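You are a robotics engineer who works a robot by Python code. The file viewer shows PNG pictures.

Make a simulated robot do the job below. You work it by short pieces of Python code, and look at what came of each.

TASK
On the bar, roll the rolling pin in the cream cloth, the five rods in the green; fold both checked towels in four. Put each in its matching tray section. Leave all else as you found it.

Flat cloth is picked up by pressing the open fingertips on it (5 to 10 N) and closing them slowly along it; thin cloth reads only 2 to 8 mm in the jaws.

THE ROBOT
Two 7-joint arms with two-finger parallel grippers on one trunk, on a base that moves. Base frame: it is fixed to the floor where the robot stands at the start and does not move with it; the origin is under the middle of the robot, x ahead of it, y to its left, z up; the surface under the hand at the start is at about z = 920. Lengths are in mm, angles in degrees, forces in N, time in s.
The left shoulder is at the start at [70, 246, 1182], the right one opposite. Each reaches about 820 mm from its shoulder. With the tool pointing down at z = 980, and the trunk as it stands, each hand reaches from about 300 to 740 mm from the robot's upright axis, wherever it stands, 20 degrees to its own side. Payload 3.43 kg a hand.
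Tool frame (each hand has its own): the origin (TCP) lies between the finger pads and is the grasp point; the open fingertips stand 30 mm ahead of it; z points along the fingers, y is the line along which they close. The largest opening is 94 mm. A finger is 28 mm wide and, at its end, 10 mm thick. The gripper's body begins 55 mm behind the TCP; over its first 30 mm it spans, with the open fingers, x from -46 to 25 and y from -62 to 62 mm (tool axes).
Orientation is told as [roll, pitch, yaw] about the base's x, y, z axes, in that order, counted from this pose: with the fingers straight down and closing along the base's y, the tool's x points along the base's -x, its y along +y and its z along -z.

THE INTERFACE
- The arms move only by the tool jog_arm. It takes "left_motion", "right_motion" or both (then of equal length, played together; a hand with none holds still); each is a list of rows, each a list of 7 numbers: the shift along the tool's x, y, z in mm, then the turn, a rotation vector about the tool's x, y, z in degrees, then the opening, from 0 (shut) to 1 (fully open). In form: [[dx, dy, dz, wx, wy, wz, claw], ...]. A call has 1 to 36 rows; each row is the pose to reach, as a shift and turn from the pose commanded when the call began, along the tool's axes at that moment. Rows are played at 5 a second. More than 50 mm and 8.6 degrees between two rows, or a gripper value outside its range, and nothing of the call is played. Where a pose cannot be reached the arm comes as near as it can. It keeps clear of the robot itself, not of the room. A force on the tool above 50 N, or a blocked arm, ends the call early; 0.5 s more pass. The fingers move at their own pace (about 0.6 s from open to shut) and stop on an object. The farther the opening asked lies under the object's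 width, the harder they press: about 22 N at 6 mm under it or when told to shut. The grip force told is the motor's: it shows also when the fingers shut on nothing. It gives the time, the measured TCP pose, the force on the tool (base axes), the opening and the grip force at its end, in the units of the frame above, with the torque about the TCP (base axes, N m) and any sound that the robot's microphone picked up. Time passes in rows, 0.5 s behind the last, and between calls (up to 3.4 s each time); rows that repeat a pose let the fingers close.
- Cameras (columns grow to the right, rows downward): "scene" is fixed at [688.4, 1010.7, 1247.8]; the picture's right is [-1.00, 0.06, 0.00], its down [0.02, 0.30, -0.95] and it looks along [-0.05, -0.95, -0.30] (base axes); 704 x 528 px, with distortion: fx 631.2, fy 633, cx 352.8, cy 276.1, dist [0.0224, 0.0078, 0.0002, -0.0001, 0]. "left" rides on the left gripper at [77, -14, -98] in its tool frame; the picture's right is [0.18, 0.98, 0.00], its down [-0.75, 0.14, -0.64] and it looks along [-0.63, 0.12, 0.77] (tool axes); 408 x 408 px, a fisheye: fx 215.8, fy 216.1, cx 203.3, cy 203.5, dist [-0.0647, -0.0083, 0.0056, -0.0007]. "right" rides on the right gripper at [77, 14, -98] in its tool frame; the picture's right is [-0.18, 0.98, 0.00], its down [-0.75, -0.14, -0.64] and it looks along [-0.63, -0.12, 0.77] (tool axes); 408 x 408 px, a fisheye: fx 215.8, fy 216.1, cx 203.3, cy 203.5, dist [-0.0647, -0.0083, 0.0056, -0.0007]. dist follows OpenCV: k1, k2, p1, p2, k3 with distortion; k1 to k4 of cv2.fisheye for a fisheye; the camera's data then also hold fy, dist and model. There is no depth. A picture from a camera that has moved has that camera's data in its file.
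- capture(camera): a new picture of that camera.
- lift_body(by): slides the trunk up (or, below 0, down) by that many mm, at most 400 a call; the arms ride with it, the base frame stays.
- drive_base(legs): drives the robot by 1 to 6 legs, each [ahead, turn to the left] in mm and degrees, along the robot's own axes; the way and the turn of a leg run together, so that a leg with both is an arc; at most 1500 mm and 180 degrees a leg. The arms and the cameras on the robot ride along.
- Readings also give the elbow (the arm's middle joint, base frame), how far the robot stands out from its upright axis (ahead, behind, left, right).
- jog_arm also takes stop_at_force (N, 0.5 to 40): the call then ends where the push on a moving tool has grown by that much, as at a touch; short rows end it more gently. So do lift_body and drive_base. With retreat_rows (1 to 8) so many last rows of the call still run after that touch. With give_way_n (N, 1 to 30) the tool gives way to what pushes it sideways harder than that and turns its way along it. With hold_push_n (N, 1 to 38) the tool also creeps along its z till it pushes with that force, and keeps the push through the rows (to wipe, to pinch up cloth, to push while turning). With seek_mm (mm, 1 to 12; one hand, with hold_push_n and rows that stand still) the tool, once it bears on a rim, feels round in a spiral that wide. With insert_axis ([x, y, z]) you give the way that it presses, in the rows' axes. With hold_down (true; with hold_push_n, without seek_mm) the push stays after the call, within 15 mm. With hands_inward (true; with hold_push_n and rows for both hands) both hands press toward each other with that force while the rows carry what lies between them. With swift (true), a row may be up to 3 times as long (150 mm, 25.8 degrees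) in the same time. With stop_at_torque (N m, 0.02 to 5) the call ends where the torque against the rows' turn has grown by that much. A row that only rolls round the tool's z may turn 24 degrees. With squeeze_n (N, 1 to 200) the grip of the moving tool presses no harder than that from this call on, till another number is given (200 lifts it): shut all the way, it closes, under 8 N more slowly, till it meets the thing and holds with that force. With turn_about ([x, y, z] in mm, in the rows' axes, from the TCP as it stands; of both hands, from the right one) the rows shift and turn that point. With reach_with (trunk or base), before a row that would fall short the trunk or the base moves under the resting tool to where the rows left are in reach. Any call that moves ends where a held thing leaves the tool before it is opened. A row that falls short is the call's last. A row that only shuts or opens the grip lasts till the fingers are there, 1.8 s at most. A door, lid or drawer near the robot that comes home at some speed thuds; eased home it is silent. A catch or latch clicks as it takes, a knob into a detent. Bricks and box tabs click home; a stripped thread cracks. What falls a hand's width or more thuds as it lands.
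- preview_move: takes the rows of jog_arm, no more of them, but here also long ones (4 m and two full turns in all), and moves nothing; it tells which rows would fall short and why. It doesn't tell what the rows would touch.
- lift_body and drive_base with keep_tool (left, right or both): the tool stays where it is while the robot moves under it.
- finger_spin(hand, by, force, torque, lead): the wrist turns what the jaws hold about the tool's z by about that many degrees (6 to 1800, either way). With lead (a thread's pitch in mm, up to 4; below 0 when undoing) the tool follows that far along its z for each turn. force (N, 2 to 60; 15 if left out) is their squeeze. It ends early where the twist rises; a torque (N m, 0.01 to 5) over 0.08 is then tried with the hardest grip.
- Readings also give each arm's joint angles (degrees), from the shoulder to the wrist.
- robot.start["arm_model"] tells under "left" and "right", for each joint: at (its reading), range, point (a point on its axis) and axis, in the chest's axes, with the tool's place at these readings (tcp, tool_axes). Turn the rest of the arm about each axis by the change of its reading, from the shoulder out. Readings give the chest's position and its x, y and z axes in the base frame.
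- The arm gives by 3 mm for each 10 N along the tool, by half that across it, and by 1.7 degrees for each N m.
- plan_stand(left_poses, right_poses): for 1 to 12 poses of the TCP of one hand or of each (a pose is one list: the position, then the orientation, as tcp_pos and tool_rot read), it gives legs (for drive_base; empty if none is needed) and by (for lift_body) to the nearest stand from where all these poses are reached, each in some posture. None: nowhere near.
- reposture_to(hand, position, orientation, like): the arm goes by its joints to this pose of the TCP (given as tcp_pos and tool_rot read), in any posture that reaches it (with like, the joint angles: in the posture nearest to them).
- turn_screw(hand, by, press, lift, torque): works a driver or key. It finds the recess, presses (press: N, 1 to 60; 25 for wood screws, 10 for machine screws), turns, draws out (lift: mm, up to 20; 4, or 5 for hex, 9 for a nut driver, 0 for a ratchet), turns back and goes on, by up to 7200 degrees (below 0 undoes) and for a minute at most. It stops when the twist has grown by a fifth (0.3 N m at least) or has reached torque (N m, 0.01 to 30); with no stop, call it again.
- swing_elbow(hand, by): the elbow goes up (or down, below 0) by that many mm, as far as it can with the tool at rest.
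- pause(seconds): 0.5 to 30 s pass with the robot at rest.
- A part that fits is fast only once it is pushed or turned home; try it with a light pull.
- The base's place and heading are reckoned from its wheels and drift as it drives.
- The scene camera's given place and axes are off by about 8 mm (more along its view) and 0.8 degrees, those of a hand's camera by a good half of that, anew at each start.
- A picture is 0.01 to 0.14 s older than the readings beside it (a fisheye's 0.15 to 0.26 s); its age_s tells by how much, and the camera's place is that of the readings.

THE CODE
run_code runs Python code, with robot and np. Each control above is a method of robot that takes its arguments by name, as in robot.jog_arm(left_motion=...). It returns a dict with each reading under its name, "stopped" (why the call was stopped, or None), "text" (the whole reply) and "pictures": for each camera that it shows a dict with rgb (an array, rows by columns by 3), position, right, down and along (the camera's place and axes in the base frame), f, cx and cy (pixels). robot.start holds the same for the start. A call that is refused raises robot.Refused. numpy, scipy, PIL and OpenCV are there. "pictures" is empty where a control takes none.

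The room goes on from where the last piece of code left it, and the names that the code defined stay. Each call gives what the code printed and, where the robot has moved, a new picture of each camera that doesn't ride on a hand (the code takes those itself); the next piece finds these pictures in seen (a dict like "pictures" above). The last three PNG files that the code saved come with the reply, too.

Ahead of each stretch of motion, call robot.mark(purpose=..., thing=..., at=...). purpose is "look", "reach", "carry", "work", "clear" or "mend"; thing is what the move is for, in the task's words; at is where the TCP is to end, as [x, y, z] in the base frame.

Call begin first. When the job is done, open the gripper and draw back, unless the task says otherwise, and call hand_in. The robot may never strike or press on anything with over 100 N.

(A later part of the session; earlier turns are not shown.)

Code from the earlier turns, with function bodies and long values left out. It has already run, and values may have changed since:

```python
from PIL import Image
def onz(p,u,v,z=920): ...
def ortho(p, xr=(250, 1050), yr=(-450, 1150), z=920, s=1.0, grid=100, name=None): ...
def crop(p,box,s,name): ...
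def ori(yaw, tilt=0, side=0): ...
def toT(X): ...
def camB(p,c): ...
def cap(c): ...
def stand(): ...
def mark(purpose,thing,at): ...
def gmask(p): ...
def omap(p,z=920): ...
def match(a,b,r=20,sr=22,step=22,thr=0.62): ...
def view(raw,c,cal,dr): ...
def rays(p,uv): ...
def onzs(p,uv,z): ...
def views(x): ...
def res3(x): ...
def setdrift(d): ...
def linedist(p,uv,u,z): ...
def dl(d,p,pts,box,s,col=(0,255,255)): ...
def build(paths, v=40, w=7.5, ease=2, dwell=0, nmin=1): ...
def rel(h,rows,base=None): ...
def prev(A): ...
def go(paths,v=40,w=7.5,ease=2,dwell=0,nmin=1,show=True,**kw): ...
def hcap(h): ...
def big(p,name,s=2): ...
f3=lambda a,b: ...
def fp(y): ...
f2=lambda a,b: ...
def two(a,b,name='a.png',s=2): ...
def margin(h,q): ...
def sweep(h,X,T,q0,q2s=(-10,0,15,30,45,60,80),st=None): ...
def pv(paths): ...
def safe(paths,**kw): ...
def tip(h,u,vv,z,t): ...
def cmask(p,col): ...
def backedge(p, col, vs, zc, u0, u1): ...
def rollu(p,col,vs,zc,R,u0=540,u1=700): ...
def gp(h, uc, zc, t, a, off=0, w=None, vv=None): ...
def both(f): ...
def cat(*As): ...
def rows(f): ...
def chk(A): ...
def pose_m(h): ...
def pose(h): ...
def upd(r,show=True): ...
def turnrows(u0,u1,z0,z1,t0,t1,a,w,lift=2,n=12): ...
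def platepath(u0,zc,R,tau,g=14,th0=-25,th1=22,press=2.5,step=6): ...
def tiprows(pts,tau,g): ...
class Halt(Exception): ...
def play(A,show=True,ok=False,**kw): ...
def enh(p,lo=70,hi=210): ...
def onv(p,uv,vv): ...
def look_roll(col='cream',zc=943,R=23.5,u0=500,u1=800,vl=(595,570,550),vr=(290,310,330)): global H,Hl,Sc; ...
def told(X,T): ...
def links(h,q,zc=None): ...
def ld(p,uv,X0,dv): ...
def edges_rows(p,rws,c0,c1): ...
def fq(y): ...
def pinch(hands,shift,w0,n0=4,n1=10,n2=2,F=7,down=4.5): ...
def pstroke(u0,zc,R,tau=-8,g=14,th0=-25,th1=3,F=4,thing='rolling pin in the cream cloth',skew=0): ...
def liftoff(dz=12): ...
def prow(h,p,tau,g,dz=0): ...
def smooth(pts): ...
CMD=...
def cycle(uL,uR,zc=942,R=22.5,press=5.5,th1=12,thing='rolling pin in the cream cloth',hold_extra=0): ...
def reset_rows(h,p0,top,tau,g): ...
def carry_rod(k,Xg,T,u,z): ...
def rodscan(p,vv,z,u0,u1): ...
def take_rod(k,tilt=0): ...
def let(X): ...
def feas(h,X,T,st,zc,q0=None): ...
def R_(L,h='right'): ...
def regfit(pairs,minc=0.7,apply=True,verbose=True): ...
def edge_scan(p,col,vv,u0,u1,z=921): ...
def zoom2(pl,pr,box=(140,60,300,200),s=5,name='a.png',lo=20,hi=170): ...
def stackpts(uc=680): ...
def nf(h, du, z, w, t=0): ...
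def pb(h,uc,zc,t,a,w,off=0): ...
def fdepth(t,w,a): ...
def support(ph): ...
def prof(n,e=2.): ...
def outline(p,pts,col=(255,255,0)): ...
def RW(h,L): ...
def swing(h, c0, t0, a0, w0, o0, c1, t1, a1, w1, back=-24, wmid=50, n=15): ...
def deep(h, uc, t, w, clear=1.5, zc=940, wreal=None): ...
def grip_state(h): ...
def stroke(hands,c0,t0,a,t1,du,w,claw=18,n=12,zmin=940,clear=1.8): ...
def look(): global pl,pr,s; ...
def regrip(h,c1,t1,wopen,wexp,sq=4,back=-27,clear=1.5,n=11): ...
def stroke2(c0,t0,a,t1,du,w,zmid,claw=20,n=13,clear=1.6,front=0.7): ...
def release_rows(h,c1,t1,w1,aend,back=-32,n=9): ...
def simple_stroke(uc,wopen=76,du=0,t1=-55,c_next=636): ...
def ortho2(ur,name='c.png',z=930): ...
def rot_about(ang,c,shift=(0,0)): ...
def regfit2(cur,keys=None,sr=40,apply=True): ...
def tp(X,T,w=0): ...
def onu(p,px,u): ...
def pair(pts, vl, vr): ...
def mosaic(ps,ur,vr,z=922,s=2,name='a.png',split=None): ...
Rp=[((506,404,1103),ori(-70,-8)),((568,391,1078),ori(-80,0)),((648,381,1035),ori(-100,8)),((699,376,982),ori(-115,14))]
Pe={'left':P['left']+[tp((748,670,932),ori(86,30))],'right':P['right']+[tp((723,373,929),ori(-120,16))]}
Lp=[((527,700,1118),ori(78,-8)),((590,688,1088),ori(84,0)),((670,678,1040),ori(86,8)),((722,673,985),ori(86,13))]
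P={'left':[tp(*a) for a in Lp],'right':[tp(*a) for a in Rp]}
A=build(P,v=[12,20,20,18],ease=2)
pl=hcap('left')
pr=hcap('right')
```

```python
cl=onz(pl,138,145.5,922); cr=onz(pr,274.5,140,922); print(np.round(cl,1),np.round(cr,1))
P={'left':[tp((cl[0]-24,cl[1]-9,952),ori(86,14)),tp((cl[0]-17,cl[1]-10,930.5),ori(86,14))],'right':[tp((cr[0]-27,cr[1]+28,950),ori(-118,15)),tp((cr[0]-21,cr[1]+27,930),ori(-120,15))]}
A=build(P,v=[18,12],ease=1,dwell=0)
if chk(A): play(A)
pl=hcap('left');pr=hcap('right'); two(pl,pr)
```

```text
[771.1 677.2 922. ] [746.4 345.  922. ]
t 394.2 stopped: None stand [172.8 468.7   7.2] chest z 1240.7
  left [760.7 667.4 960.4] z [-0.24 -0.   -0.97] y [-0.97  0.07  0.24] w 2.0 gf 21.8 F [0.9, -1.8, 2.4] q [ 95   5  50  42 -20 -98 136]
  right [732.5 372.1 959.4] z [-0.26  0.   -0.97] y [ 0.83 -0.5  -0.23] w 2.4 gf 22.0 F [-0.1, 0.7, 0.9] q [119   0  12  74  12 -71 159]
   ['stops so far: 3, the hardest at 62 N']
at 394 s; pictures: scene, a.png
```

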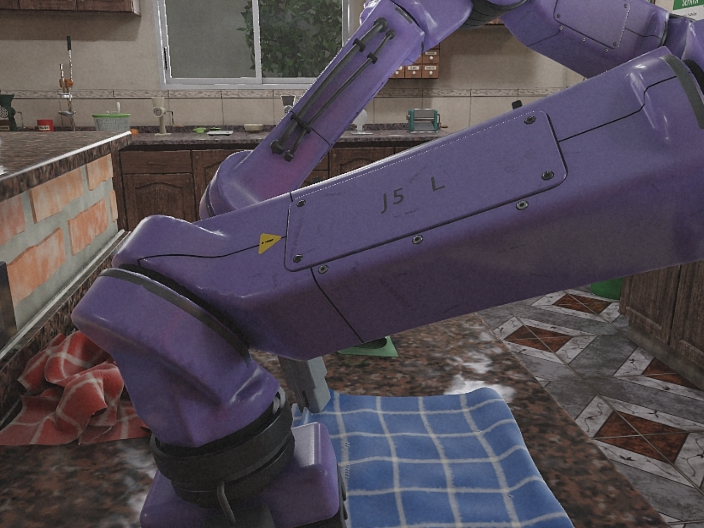

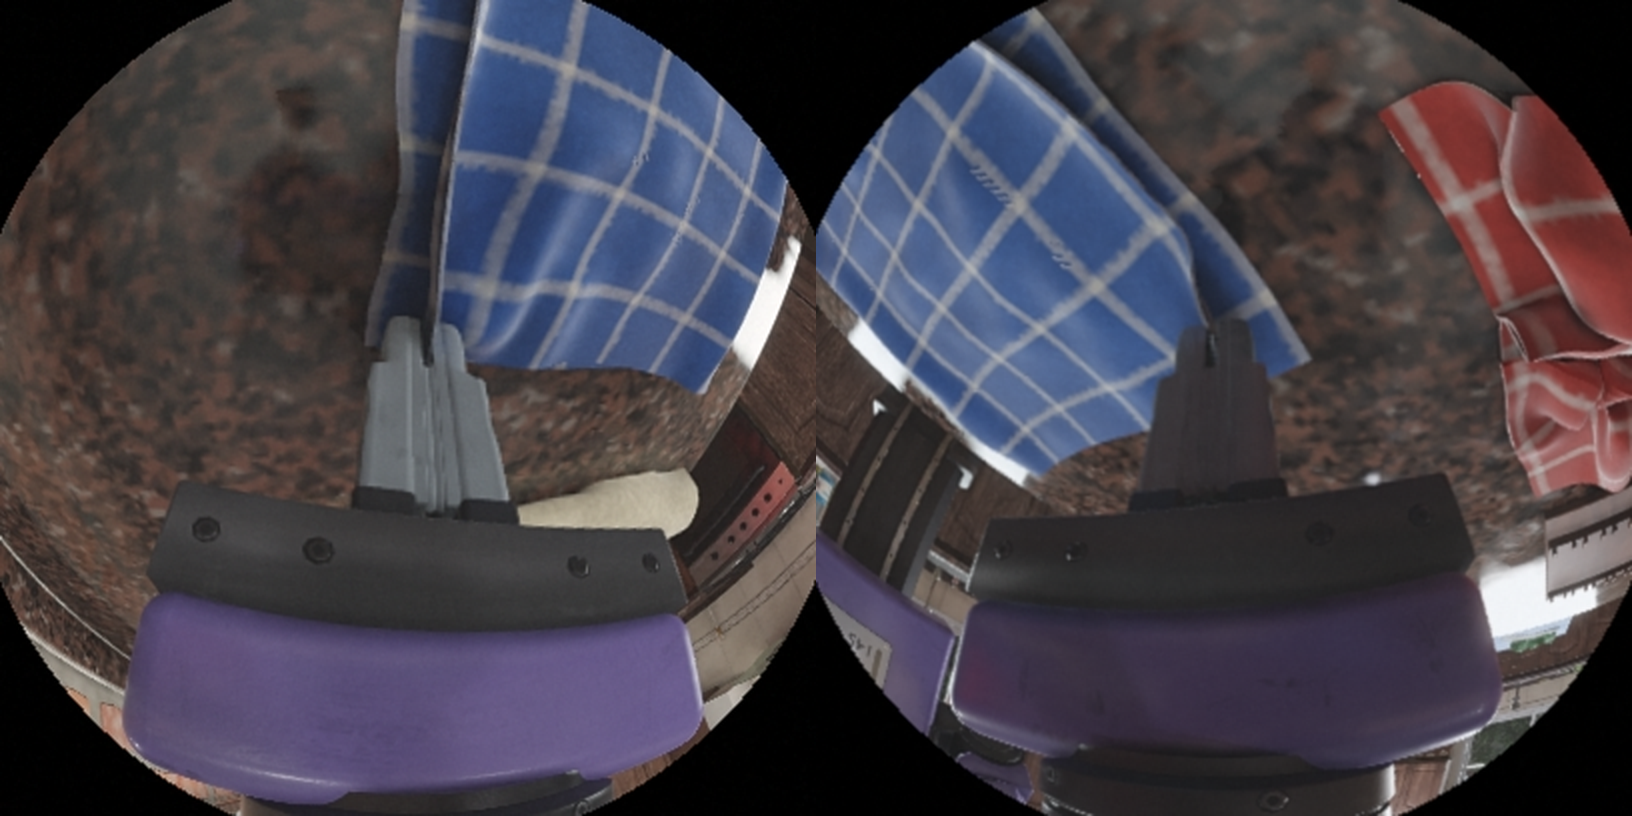

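```python
def letgo(h,d,w=24,push=16):
    X,T=pose_m(h); CMD[h]=None; d=np.array(d,float); d/=np.linalg.norm(d); up=np.array([0,0,1.])
    return [(X+up*1,T,0.0),(X+d*w*0.35+up*3,T,w*0.8/94),(X+d*(w/2)+up*4,T,w/94),(X+d*(w/2+push*0.5)+up*5,T,w/94),(X+d*(w/2+push)+up*9,T,w/94)]
mark('clear','blue towel',(740,512,1050))
A={'left':letgo('left',(1,0,0),w=18,push=12),'right':letgo('right',(0.83,-0.55,0),w=22,push=12)}
Xl=A['left'][-1][0];Xr=A['right'][-1][0]
print(prev(A))
if chk(A):
    play(A,show=False)
    mark('reach','midline of the blue towel',(738,512,1040))
    safe({'left':[(Xl+[0,0,40],ori(80,8),26),((760,585,1050),ori(35),40),((742,512,1045),ori(-3.5),40)],
          'right':[(Xr+[0,0,40],ori(-112,10),28),((590,400,1050),ori(-55),40),((552,524,1045),ori(-3.5),40)]})
pl=hcap('left');pr=hcap('right'); two(pl,pr)
```

```text
every row is in reach
   ['stops so far: 3, the hardest at 62 N']
t 399.6 stopped: None stand [172.8 468.7   7.2] chest z 1241.1
  left [ 741.8  513.1 1044.4] z [ 0.    0.01 -1.  ] y [0.06 1.   0.01] w 38.2 gf 0.1 F [-0.2, -0.9, 0.0] q [102   2  69  61 -42 -94  72]
  right [ 551.5  524.5 1044.5] z [ 0.   -0.01 -1.  ] y [ 0.06  1.   -0.01] w 38.8 gf 0.1 F [0.1, -0.7, 0.2] q [139   0  47 111 -27 -55  96]
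   ['stops so far: 3, the hardest at 62 N']
at 400 s; pictures: scene, a.png
```

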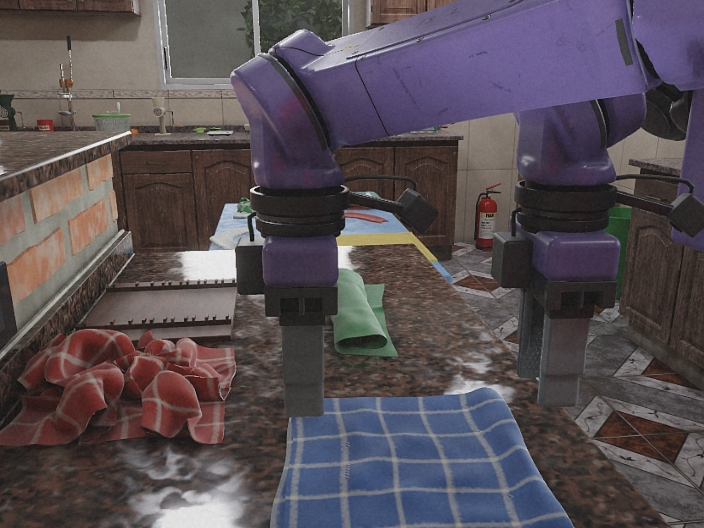

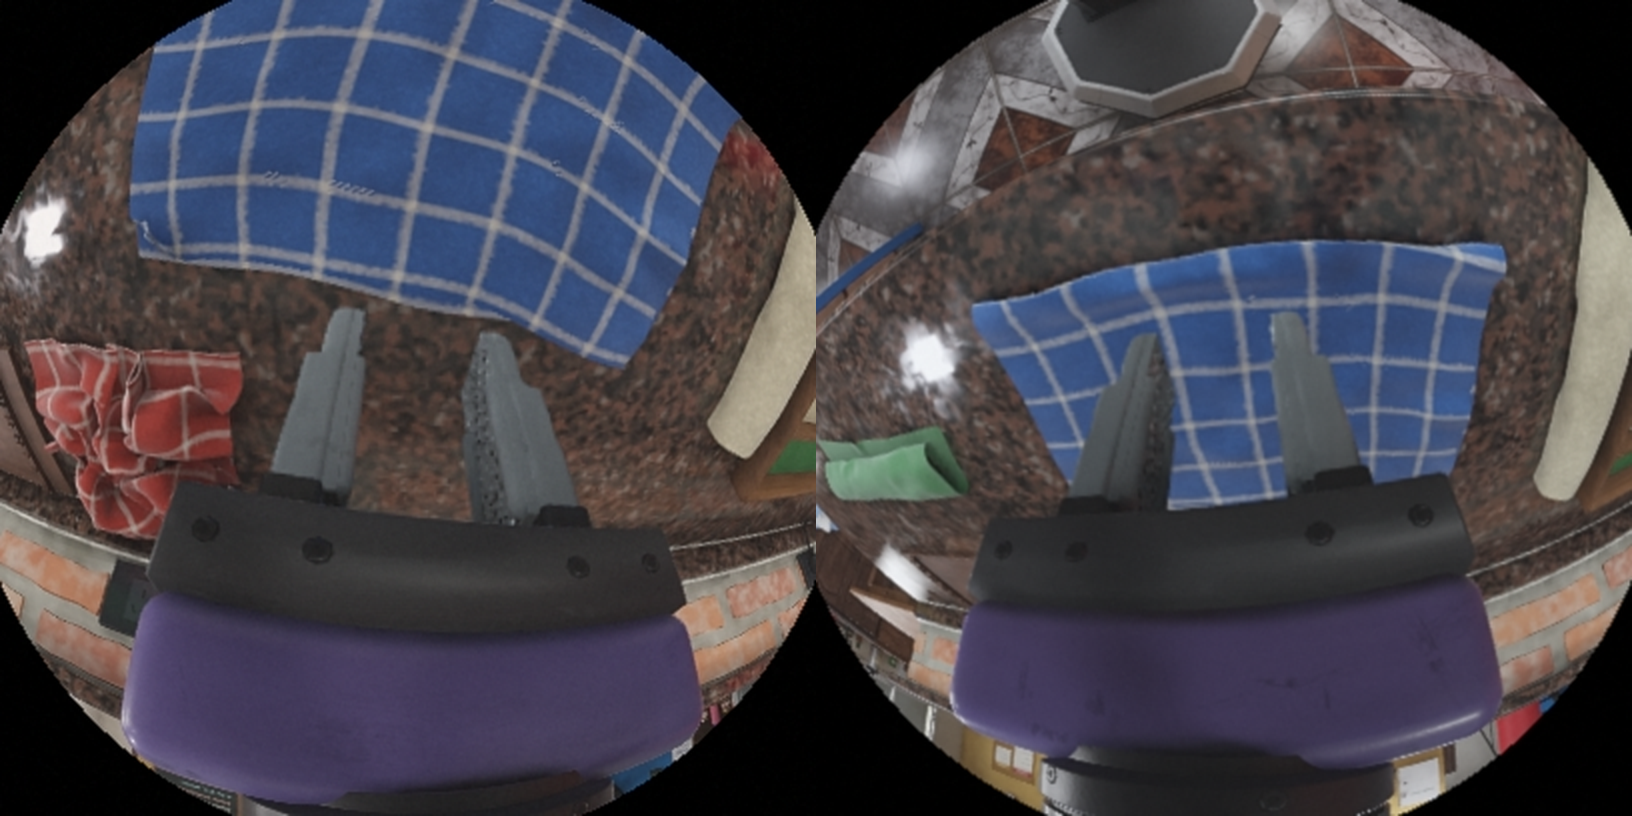

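```python
mosaic([pl,pr],(490,800),(300,740),z=924,s=2.2)
print('far',np.round(onz(pl,69.5,128,923),1),np.round(onz(pl,312,184,923),1),np.round(onz(pl,199,151,923),1))
print('near',np.round(onz(pr,79,152,932),1),np.round(onz(pr,344,123,932),1),np.round(onz(pr,205,125,932),1))
```

```text
far [744.9 348.  923. ] [792.2 670.1 923. ] [769.2 510.9 923. ]
near [525.7 370.8 932. ] [561.7 696.4 932. ] [542.1 528.1 932. ]
at 400 s; pictures: a.png
```

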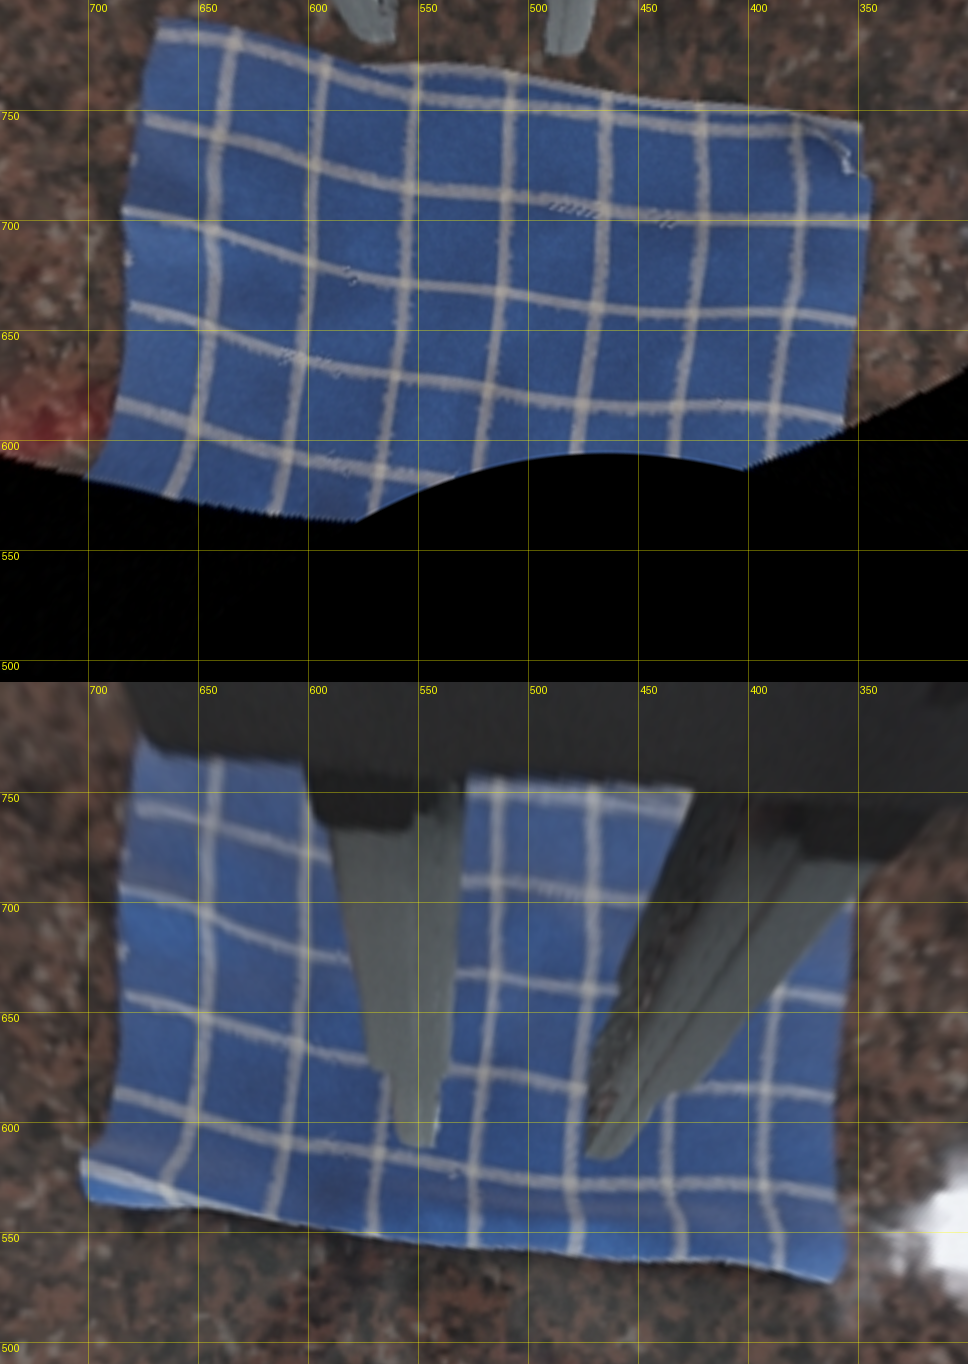

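```python
T2=ori(-4.6)
mark('reach','midline of the blue towel',(744,513,953))
safe({'left':[((744,513,959),T2,42)],'right':[((563,527.5,959),T2,42)]},v=25,show=False)
mark('work','pinch the blue towel',(744,513,952))
pinch(('left','right'),(0,0,0),42,n0=3,n1=9,n2=2)
pl=hcap('left');pr=hcap('right'); two(pl,pr)
```

```text
['stops so far: 3, the hardest at 62 N']
t 406.7 stopped: None stand [172.8 468.7   7.2] chest z 1239.8
  left [743.4 511.7 952.2] z [ 0.  0. -1.] y [0.07 1.   0.  ] w 2.6 gf 21.7 F [0.1, -1.1, 7.0] q [ 93  -1  65  56 -49 -85  66]
  right [562.2 527.6 952. ] z [ 0.  0. -1.] y [0.08 1.   0.  ] w 6.6 gf 21.9 F [0.3, -0.8, 7.5] q [128  -8  40 106 -36 -42  95]
   ['stops so far: 3, the hardest at 62 N']
at 407 s; pictures: scene, a.png
```

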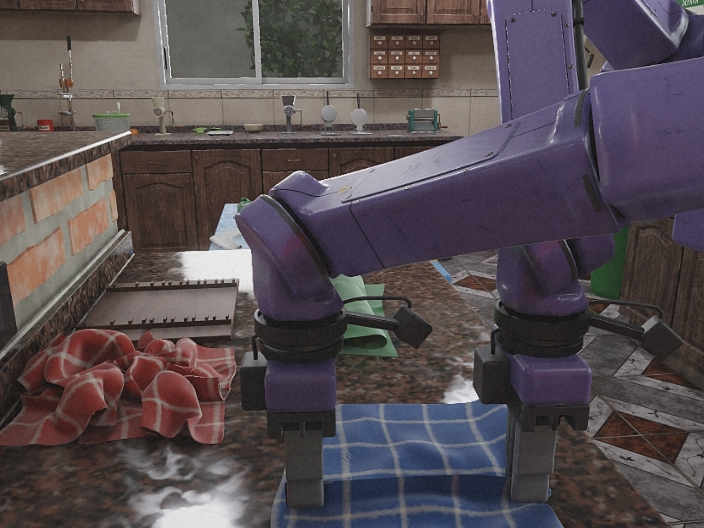

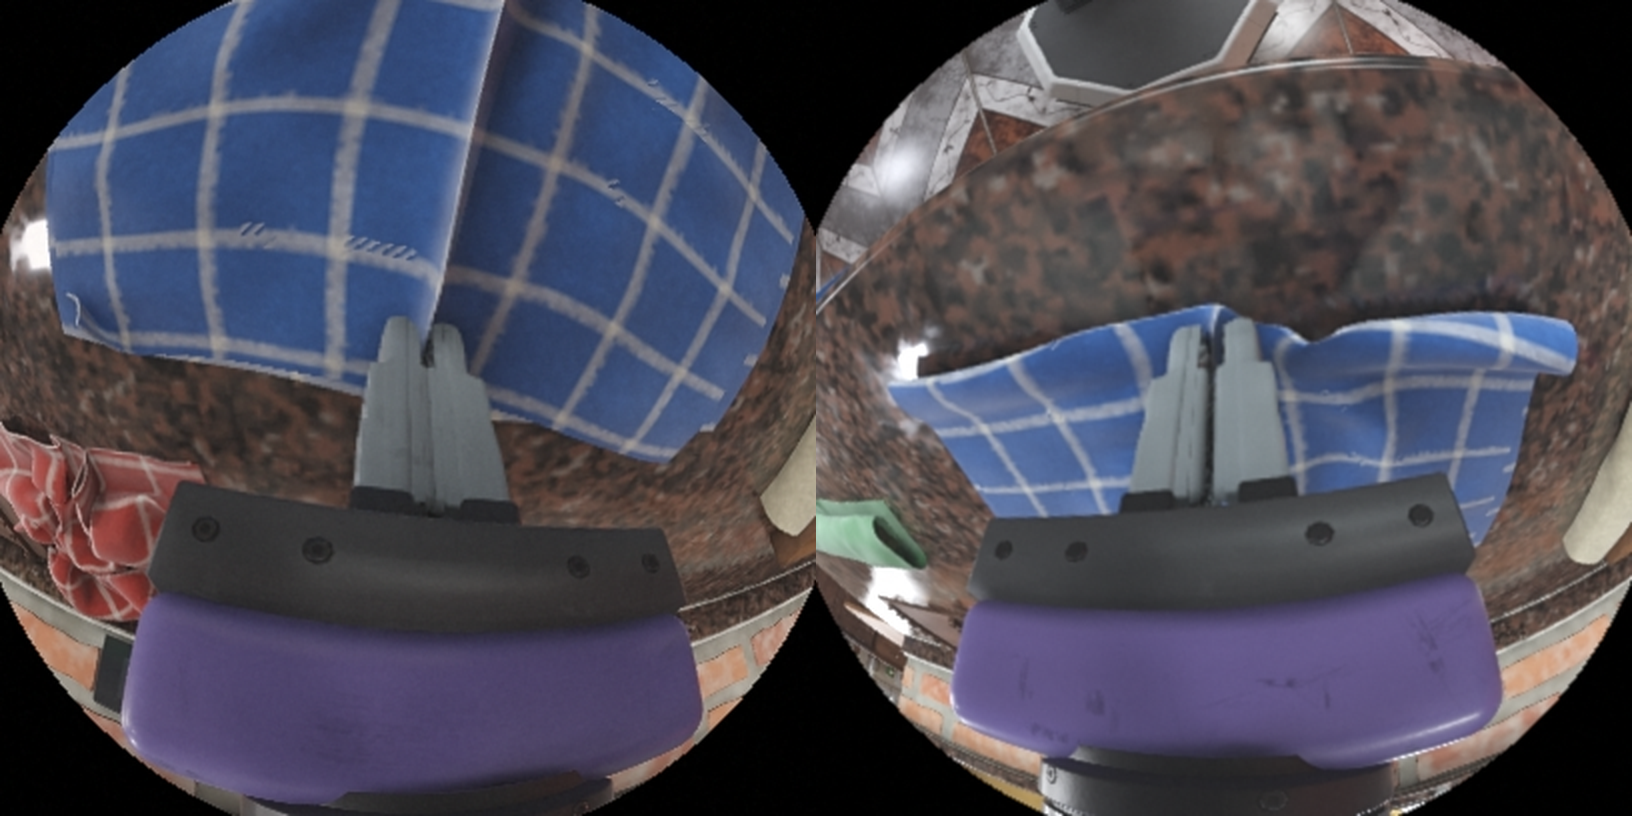

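```python
s=cap('scene'); crop(enh(s,10,150),(250,390,370,528),8,'b.png')
ortho(enh(pl,10,170),(640,820),(320,720),z=924,s=3.5,grid=20,name='a.png')
```

```text
at 407 s; pictures: b.png, a.png
```

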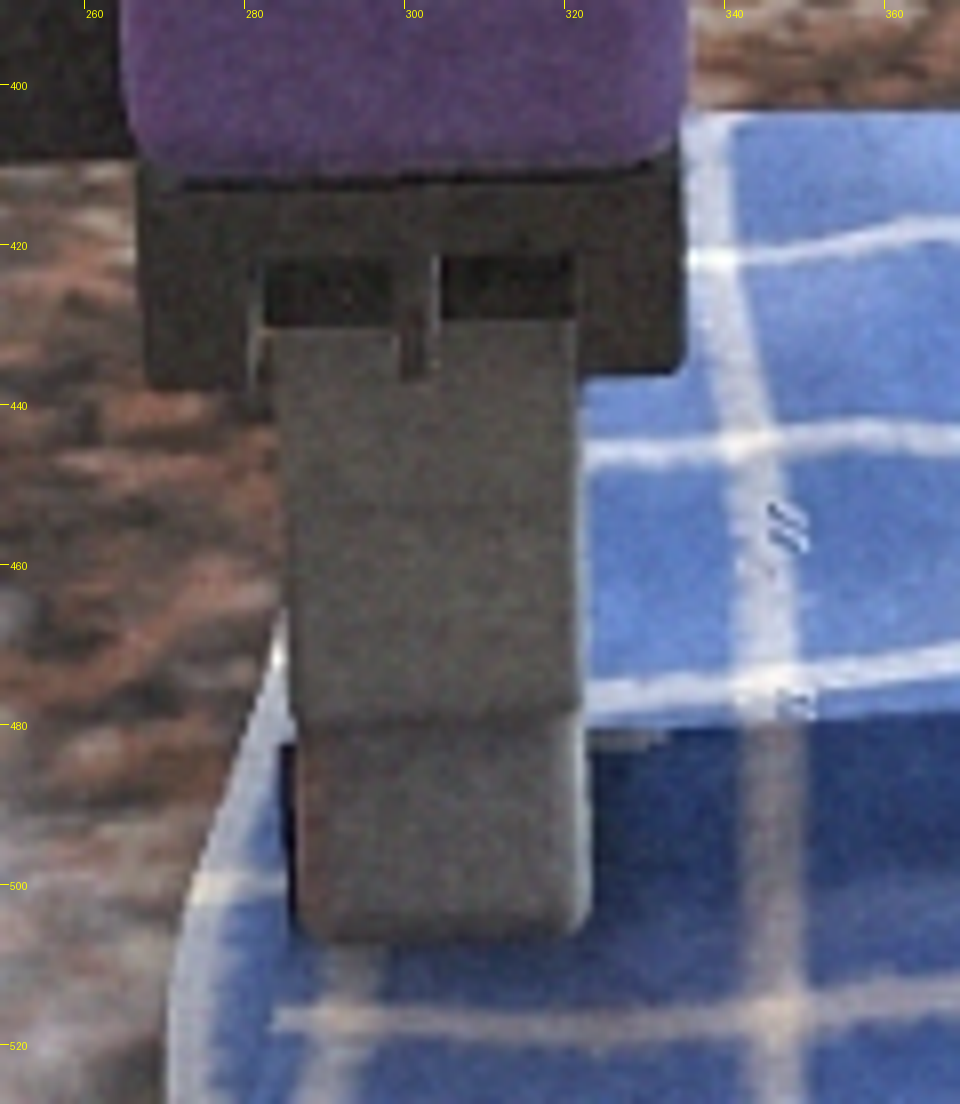

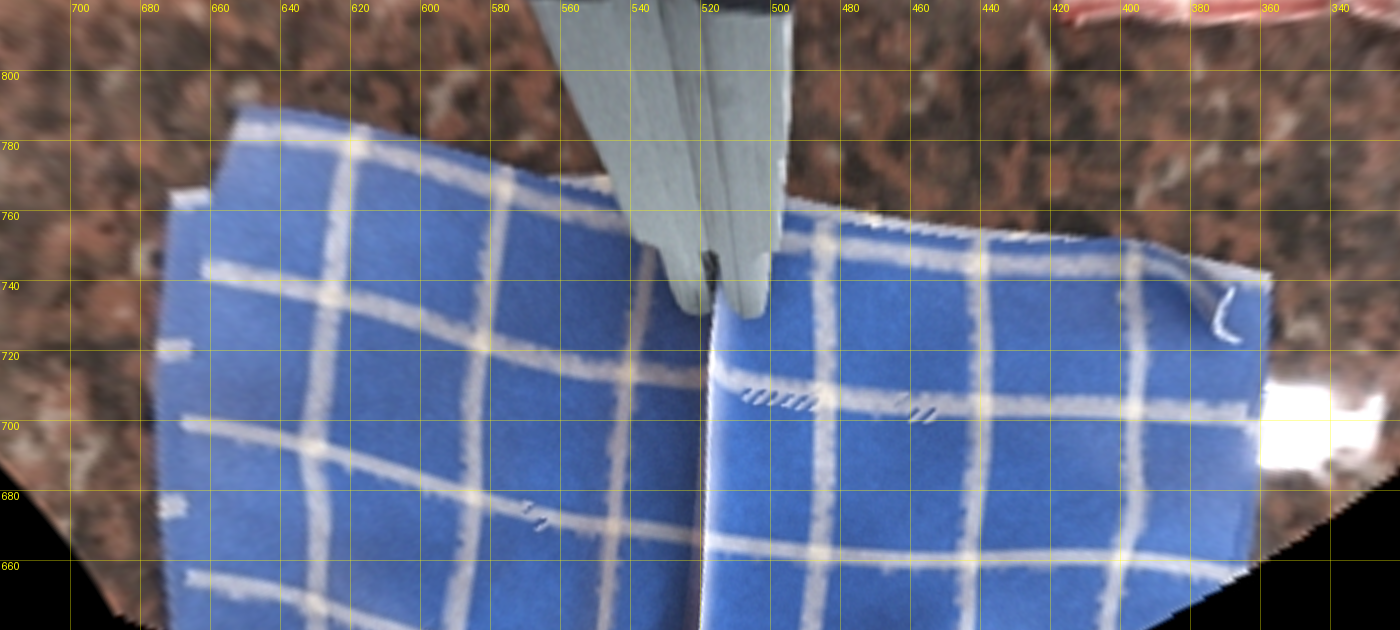

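```python
mark('mend','pinch both layers of the blue towel',(756,511,952))
CMD['left']=None; X,T=pose_m('left'); T=T2
A={'left':[(X+np.array([-4.,0,0])*k/5,T,42/94*k/5) for k in range(0,6)]}
play(A,show=False,hold_push_n=4)
CMD['left']=None; X,_=pose_m('left'); print(np.round(X,1))
A={'left':[(np.array(p,float),T2,43/94) for p in((740,512,957),(748,511.5,959),(756,511,958))]}
play(A,show=False)
p0=hcap('left'); s0=cap('scene')
ortho(enh(p0,10,170),(640,820),(320,720),z=924,s=3.5,grid=20,name='a.png'); crop(enh(s0,10,150),(230,390,350,528),8,'b.png')
```

```text
['stops so far: 3, the hardest at 62 N']
[739.7 512.  952.4]
   ['stops so far: 3, the hardest at 62 N']
at 411 s; pictures: scene, a.png, b.png
```

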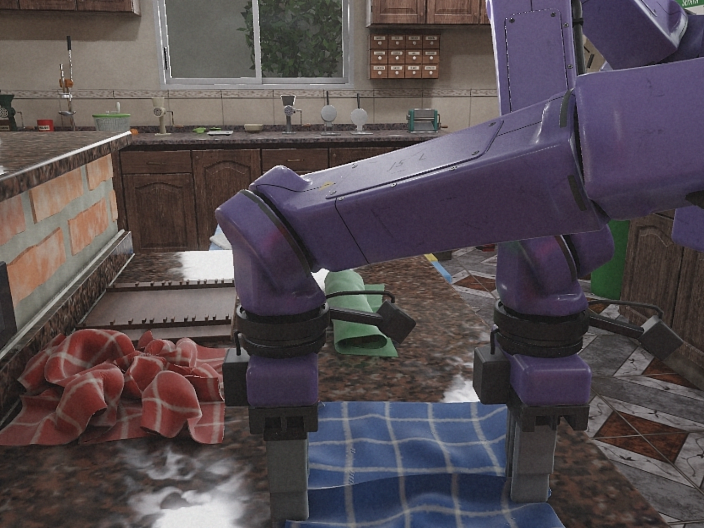

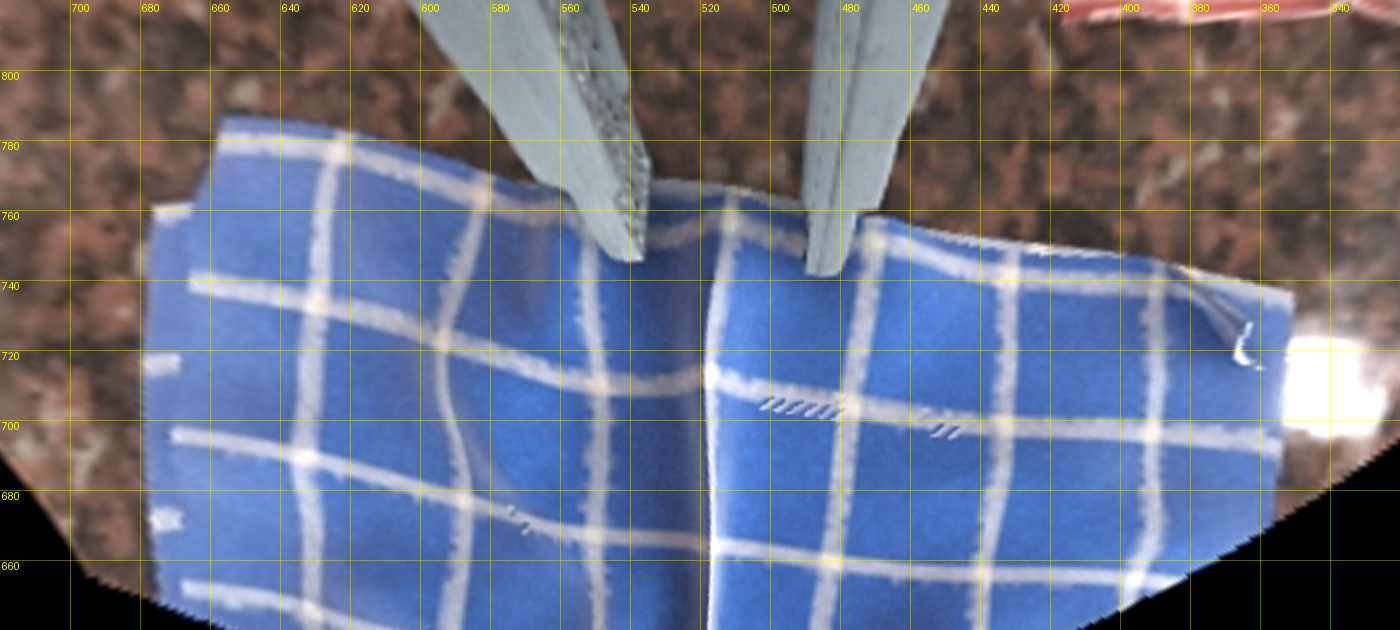

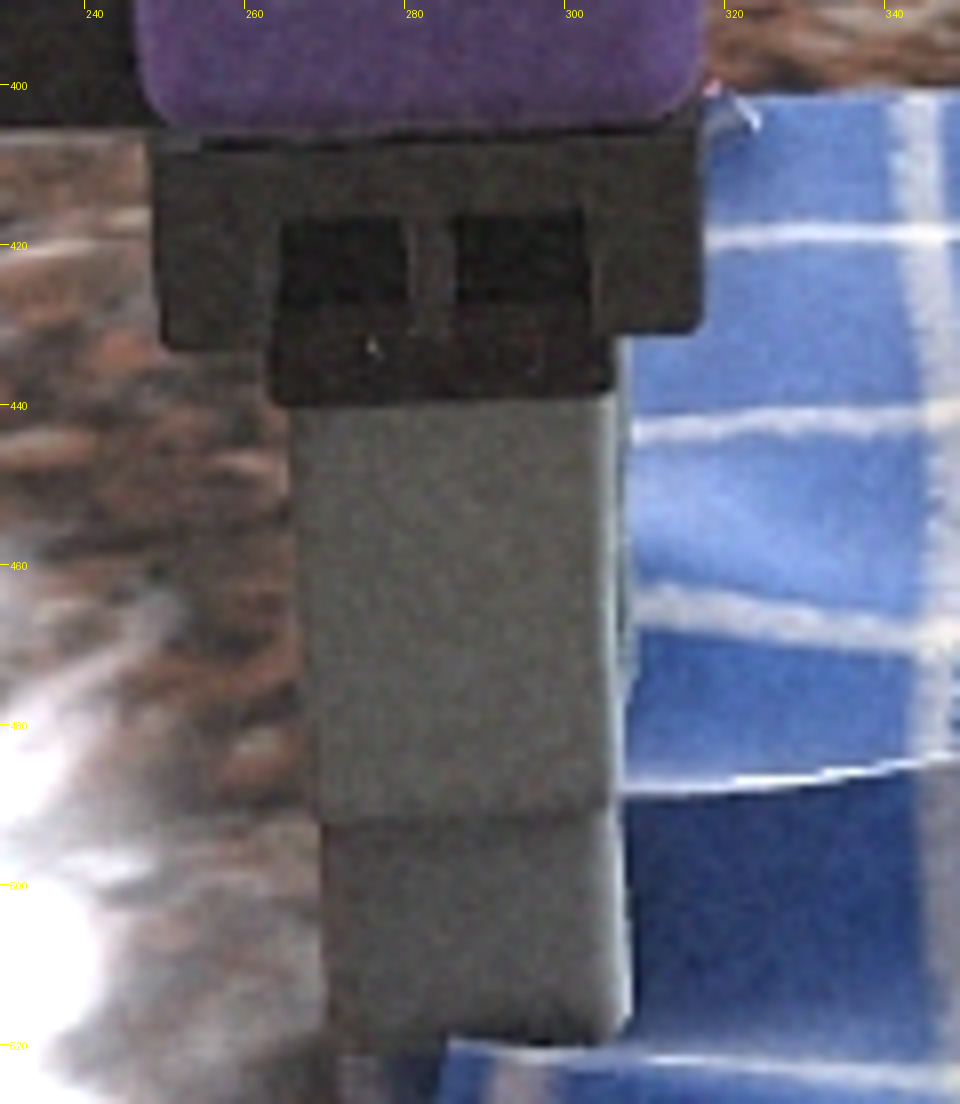

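```python
mark('work','pinch the blue towel',(756,511,952))
pinch(('left',),(0,0,0),43,n0=3,n1=9,n2=2,down=5.5)
pl=hcap('left'); s=cap('scene')
ortho(enh(pl,10,170),(640,820),(320,720),z=924,s=3.5,grid=20,name='a.png'); crop(enh(s,10,150),(230,390,350,528),8,'b.png')
```

```text
t 418.9 stopped: None stand [172.8 468.7   7.2] chest z 1239.8
  left [754.8 510.5 952.2] z [-0.    0.01 -1.  ] y [0.07 1.   0.01] w 3.2 gf 4.4 F [-0.1, -1.3, 7.4] q [ 92  -4  64  50 -46 -86  64]
  right [562.  527.6 951.9] z [ 0.  0. -1.] y [0.08 1.   0.  ] w 6.6 gf 22.1 F [-0.3, -1.0, 7.9] q [128  -8  40 106 -36 -42  95]
   ['stops so far: 3, the hardest at 62 N']
at 419 s; pictures: scene, a.png, b.png
```

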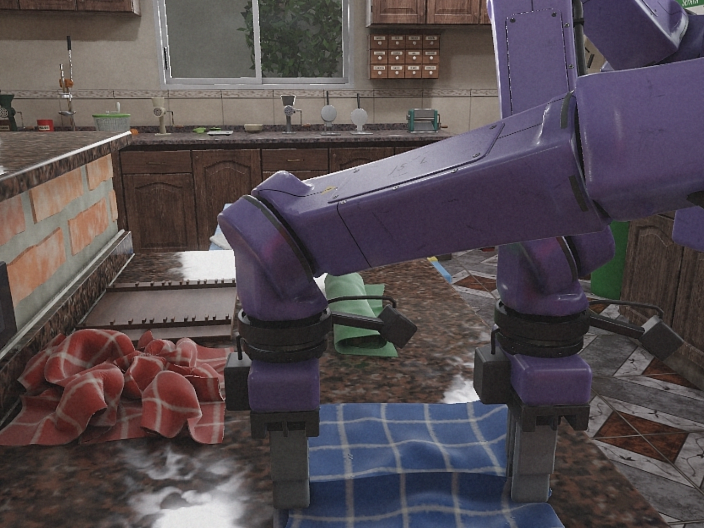

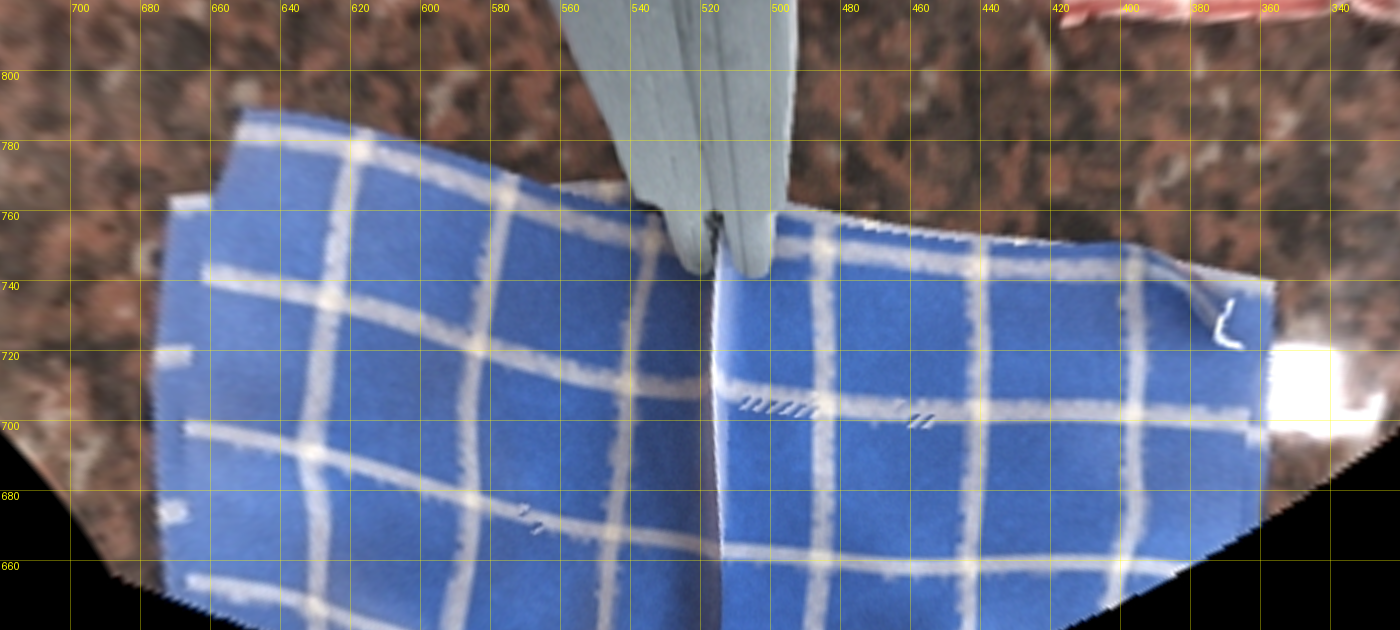

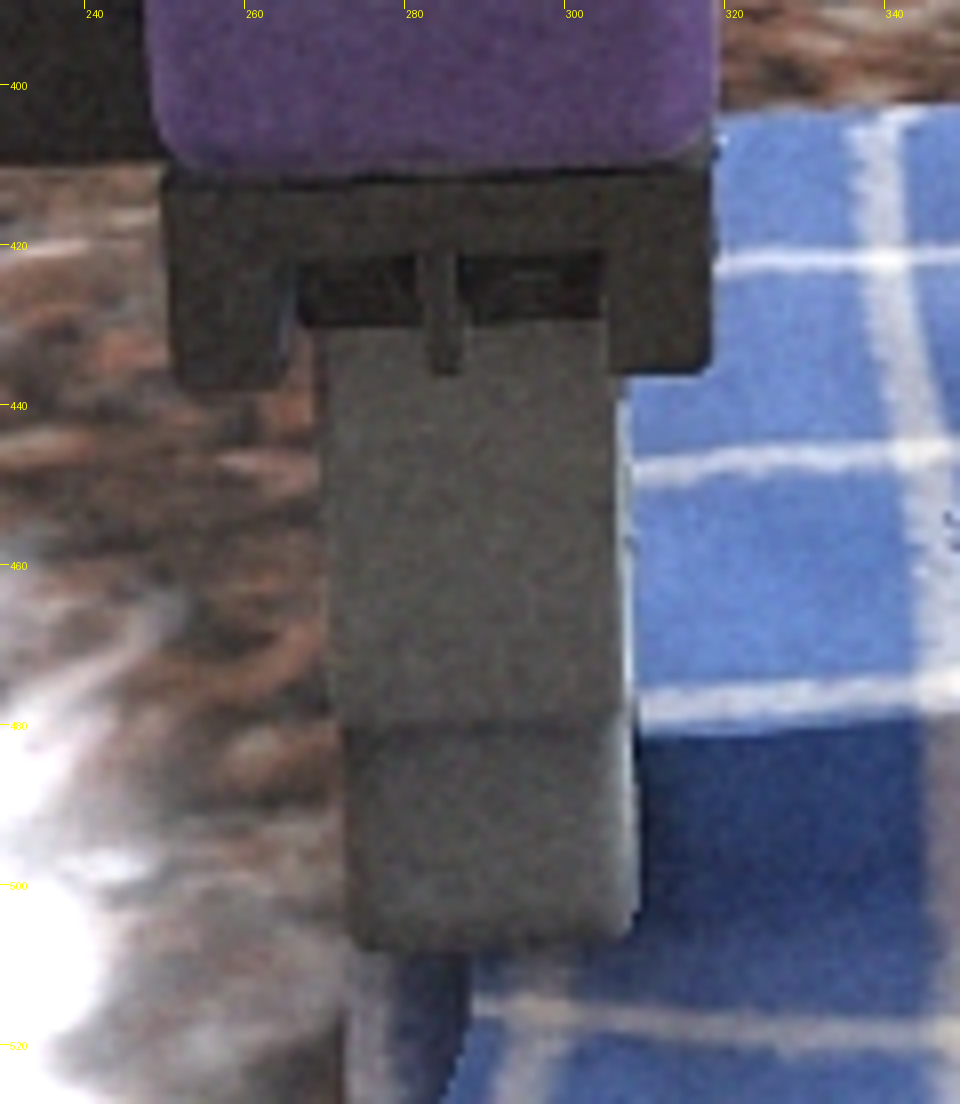

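```python
CMD['left']=CMD['right']=None
mark('work','fold the blue towel in four',(755,511,975))
A={'left':[(np.array((755,510.5,z),float),T2,0.0) for z in(952,958,968,975)],'right':[(np.array((562,527.6,z),float),T2,0.0) for z in(952,958,968,975)]}
play(A)
pl=hcap('left'); s=cap('scene')
ortho(enh(pl,10,170),(640,820),(320,720),z=924,s=3.5,grid=20,name='a.png'); crop(enh(s,10,150),(230,390,350,528),8,'b.png')
```

```text
t 420.2 stopped: None stand [172.8 468.7   7.3] chest z 1239.7
  left [756.3 511.6 971.5] z [-0. -0. -1.] y [ 0.08  1.   -0.  ] w 3.0 gf 3.6 F [-0.6, -1.0, 0.1] q [ 95  -3  64  52 -44 -87  64]
  right [563.3 528.  972.8] z [-0.   -0.01 -1.  ] y [ 0.08  1.   -0.01] w 2.2 gf 21.9 F [-0.1, -0.2, -0.1] q [131  -6  41 107 -33 -46  95]
   ['stops so far: 3, the hardest at 62 N']
at 420 s; pictures: scene, a.png, b.png
```

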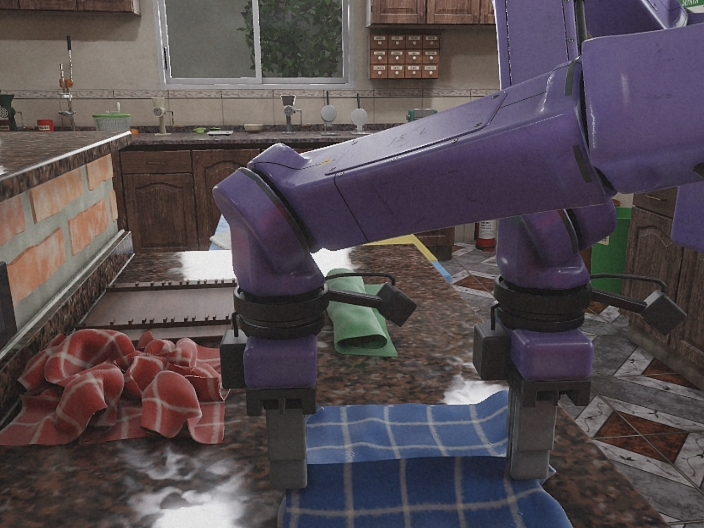

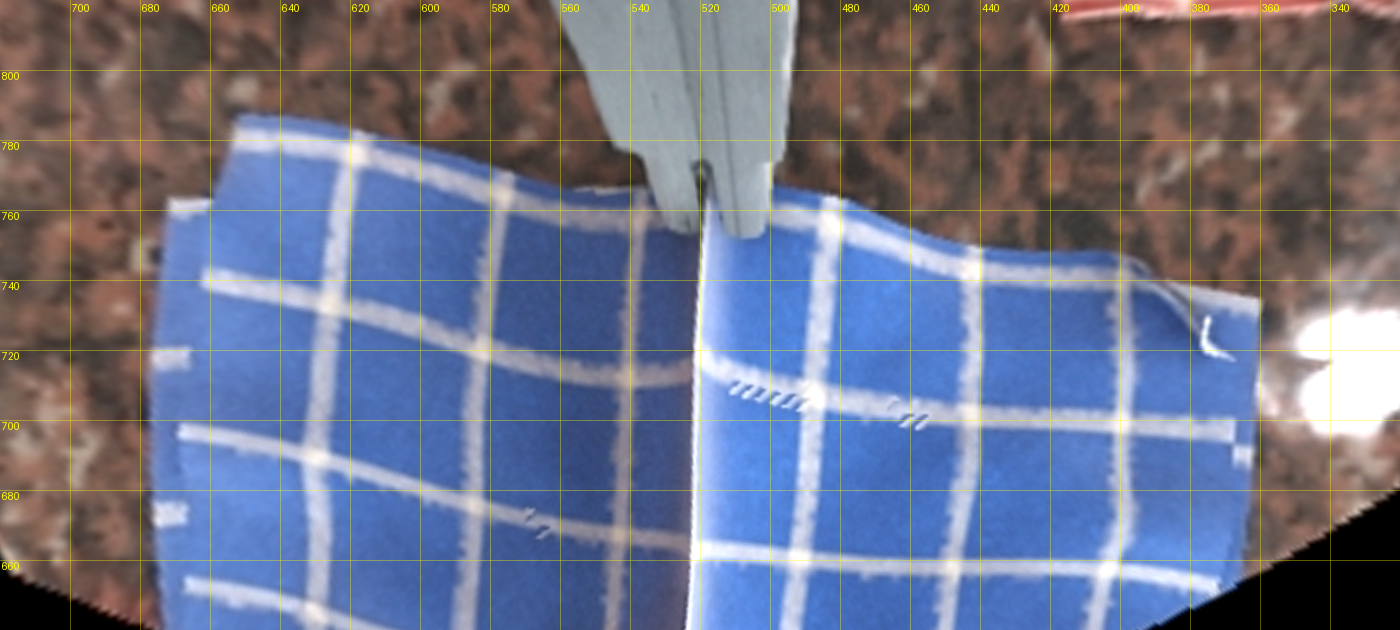

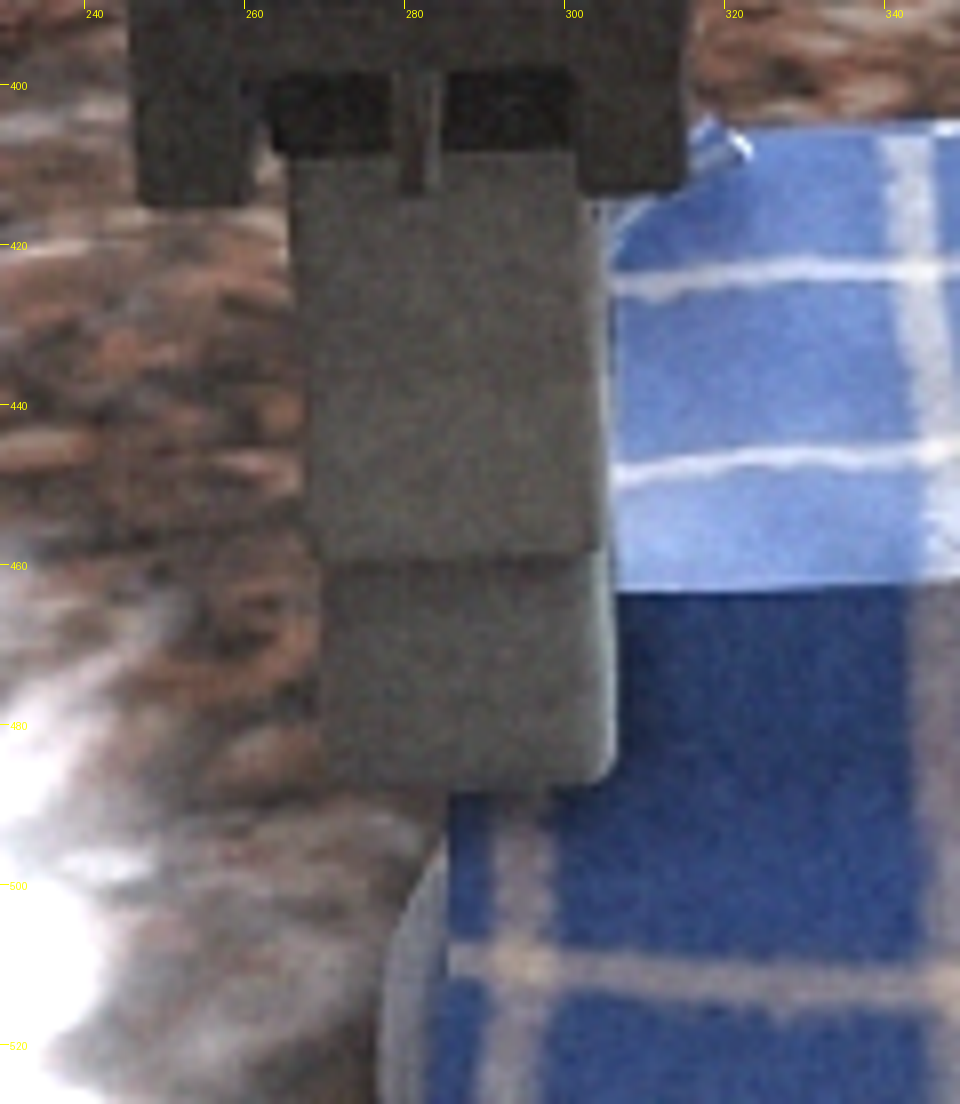

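```python
mark('mend','pinch the lower layer of the blue towel',(766,510,957))
CMD['left']=CMD['right']=None
A={'left':[(np.array(p,float),T2,c/94) for p,c in(((750,512,969),0),((741,512.5,962),0),((736,513,957),0),((736,513,956),0),((736,513,957),30),((738,513,958),43),((752,511.5,959),43),((766,510,959),43))],
   'right':[(np.array((562.5,527.6,z),float),T2,0.0) for z in(970,962,956,954,954,954,954,954)]}
if chk(A): play(A)
pl=hcap('left'); s=cap('scene')
ortho(enh(pl,10,170),(680,820),(400,640),z=923,s=6,grid=10,name='a.png'); crop(enh(s,10,150),(230,390,350,528),8,'b.png')
```

```text
t 422.4 stopped: None stand [172.8 468.7   7.2] chest z 1239.8
  left [765.1 509.9 959. ] z [-0.  0. -1.] y [0.08 1.   0.  ] w 43.2 gf 0.1 F [-0.2, -0.9, 0.4] q [ 92  -6  63  46 -43 -86  61]
  right [562.2 527.  954. ] z [-0.    0.01 -1.  ] y [0.08 1.   0.01] w 2.2 gf 22.0 F [-0.2, 0.2, 0.7] q [129  -8  39 106 -35 -42  95]
   ['stops so far: 3, the hardest at 62 N']
at 422 s; pictures: scene, a.png, b.png
```

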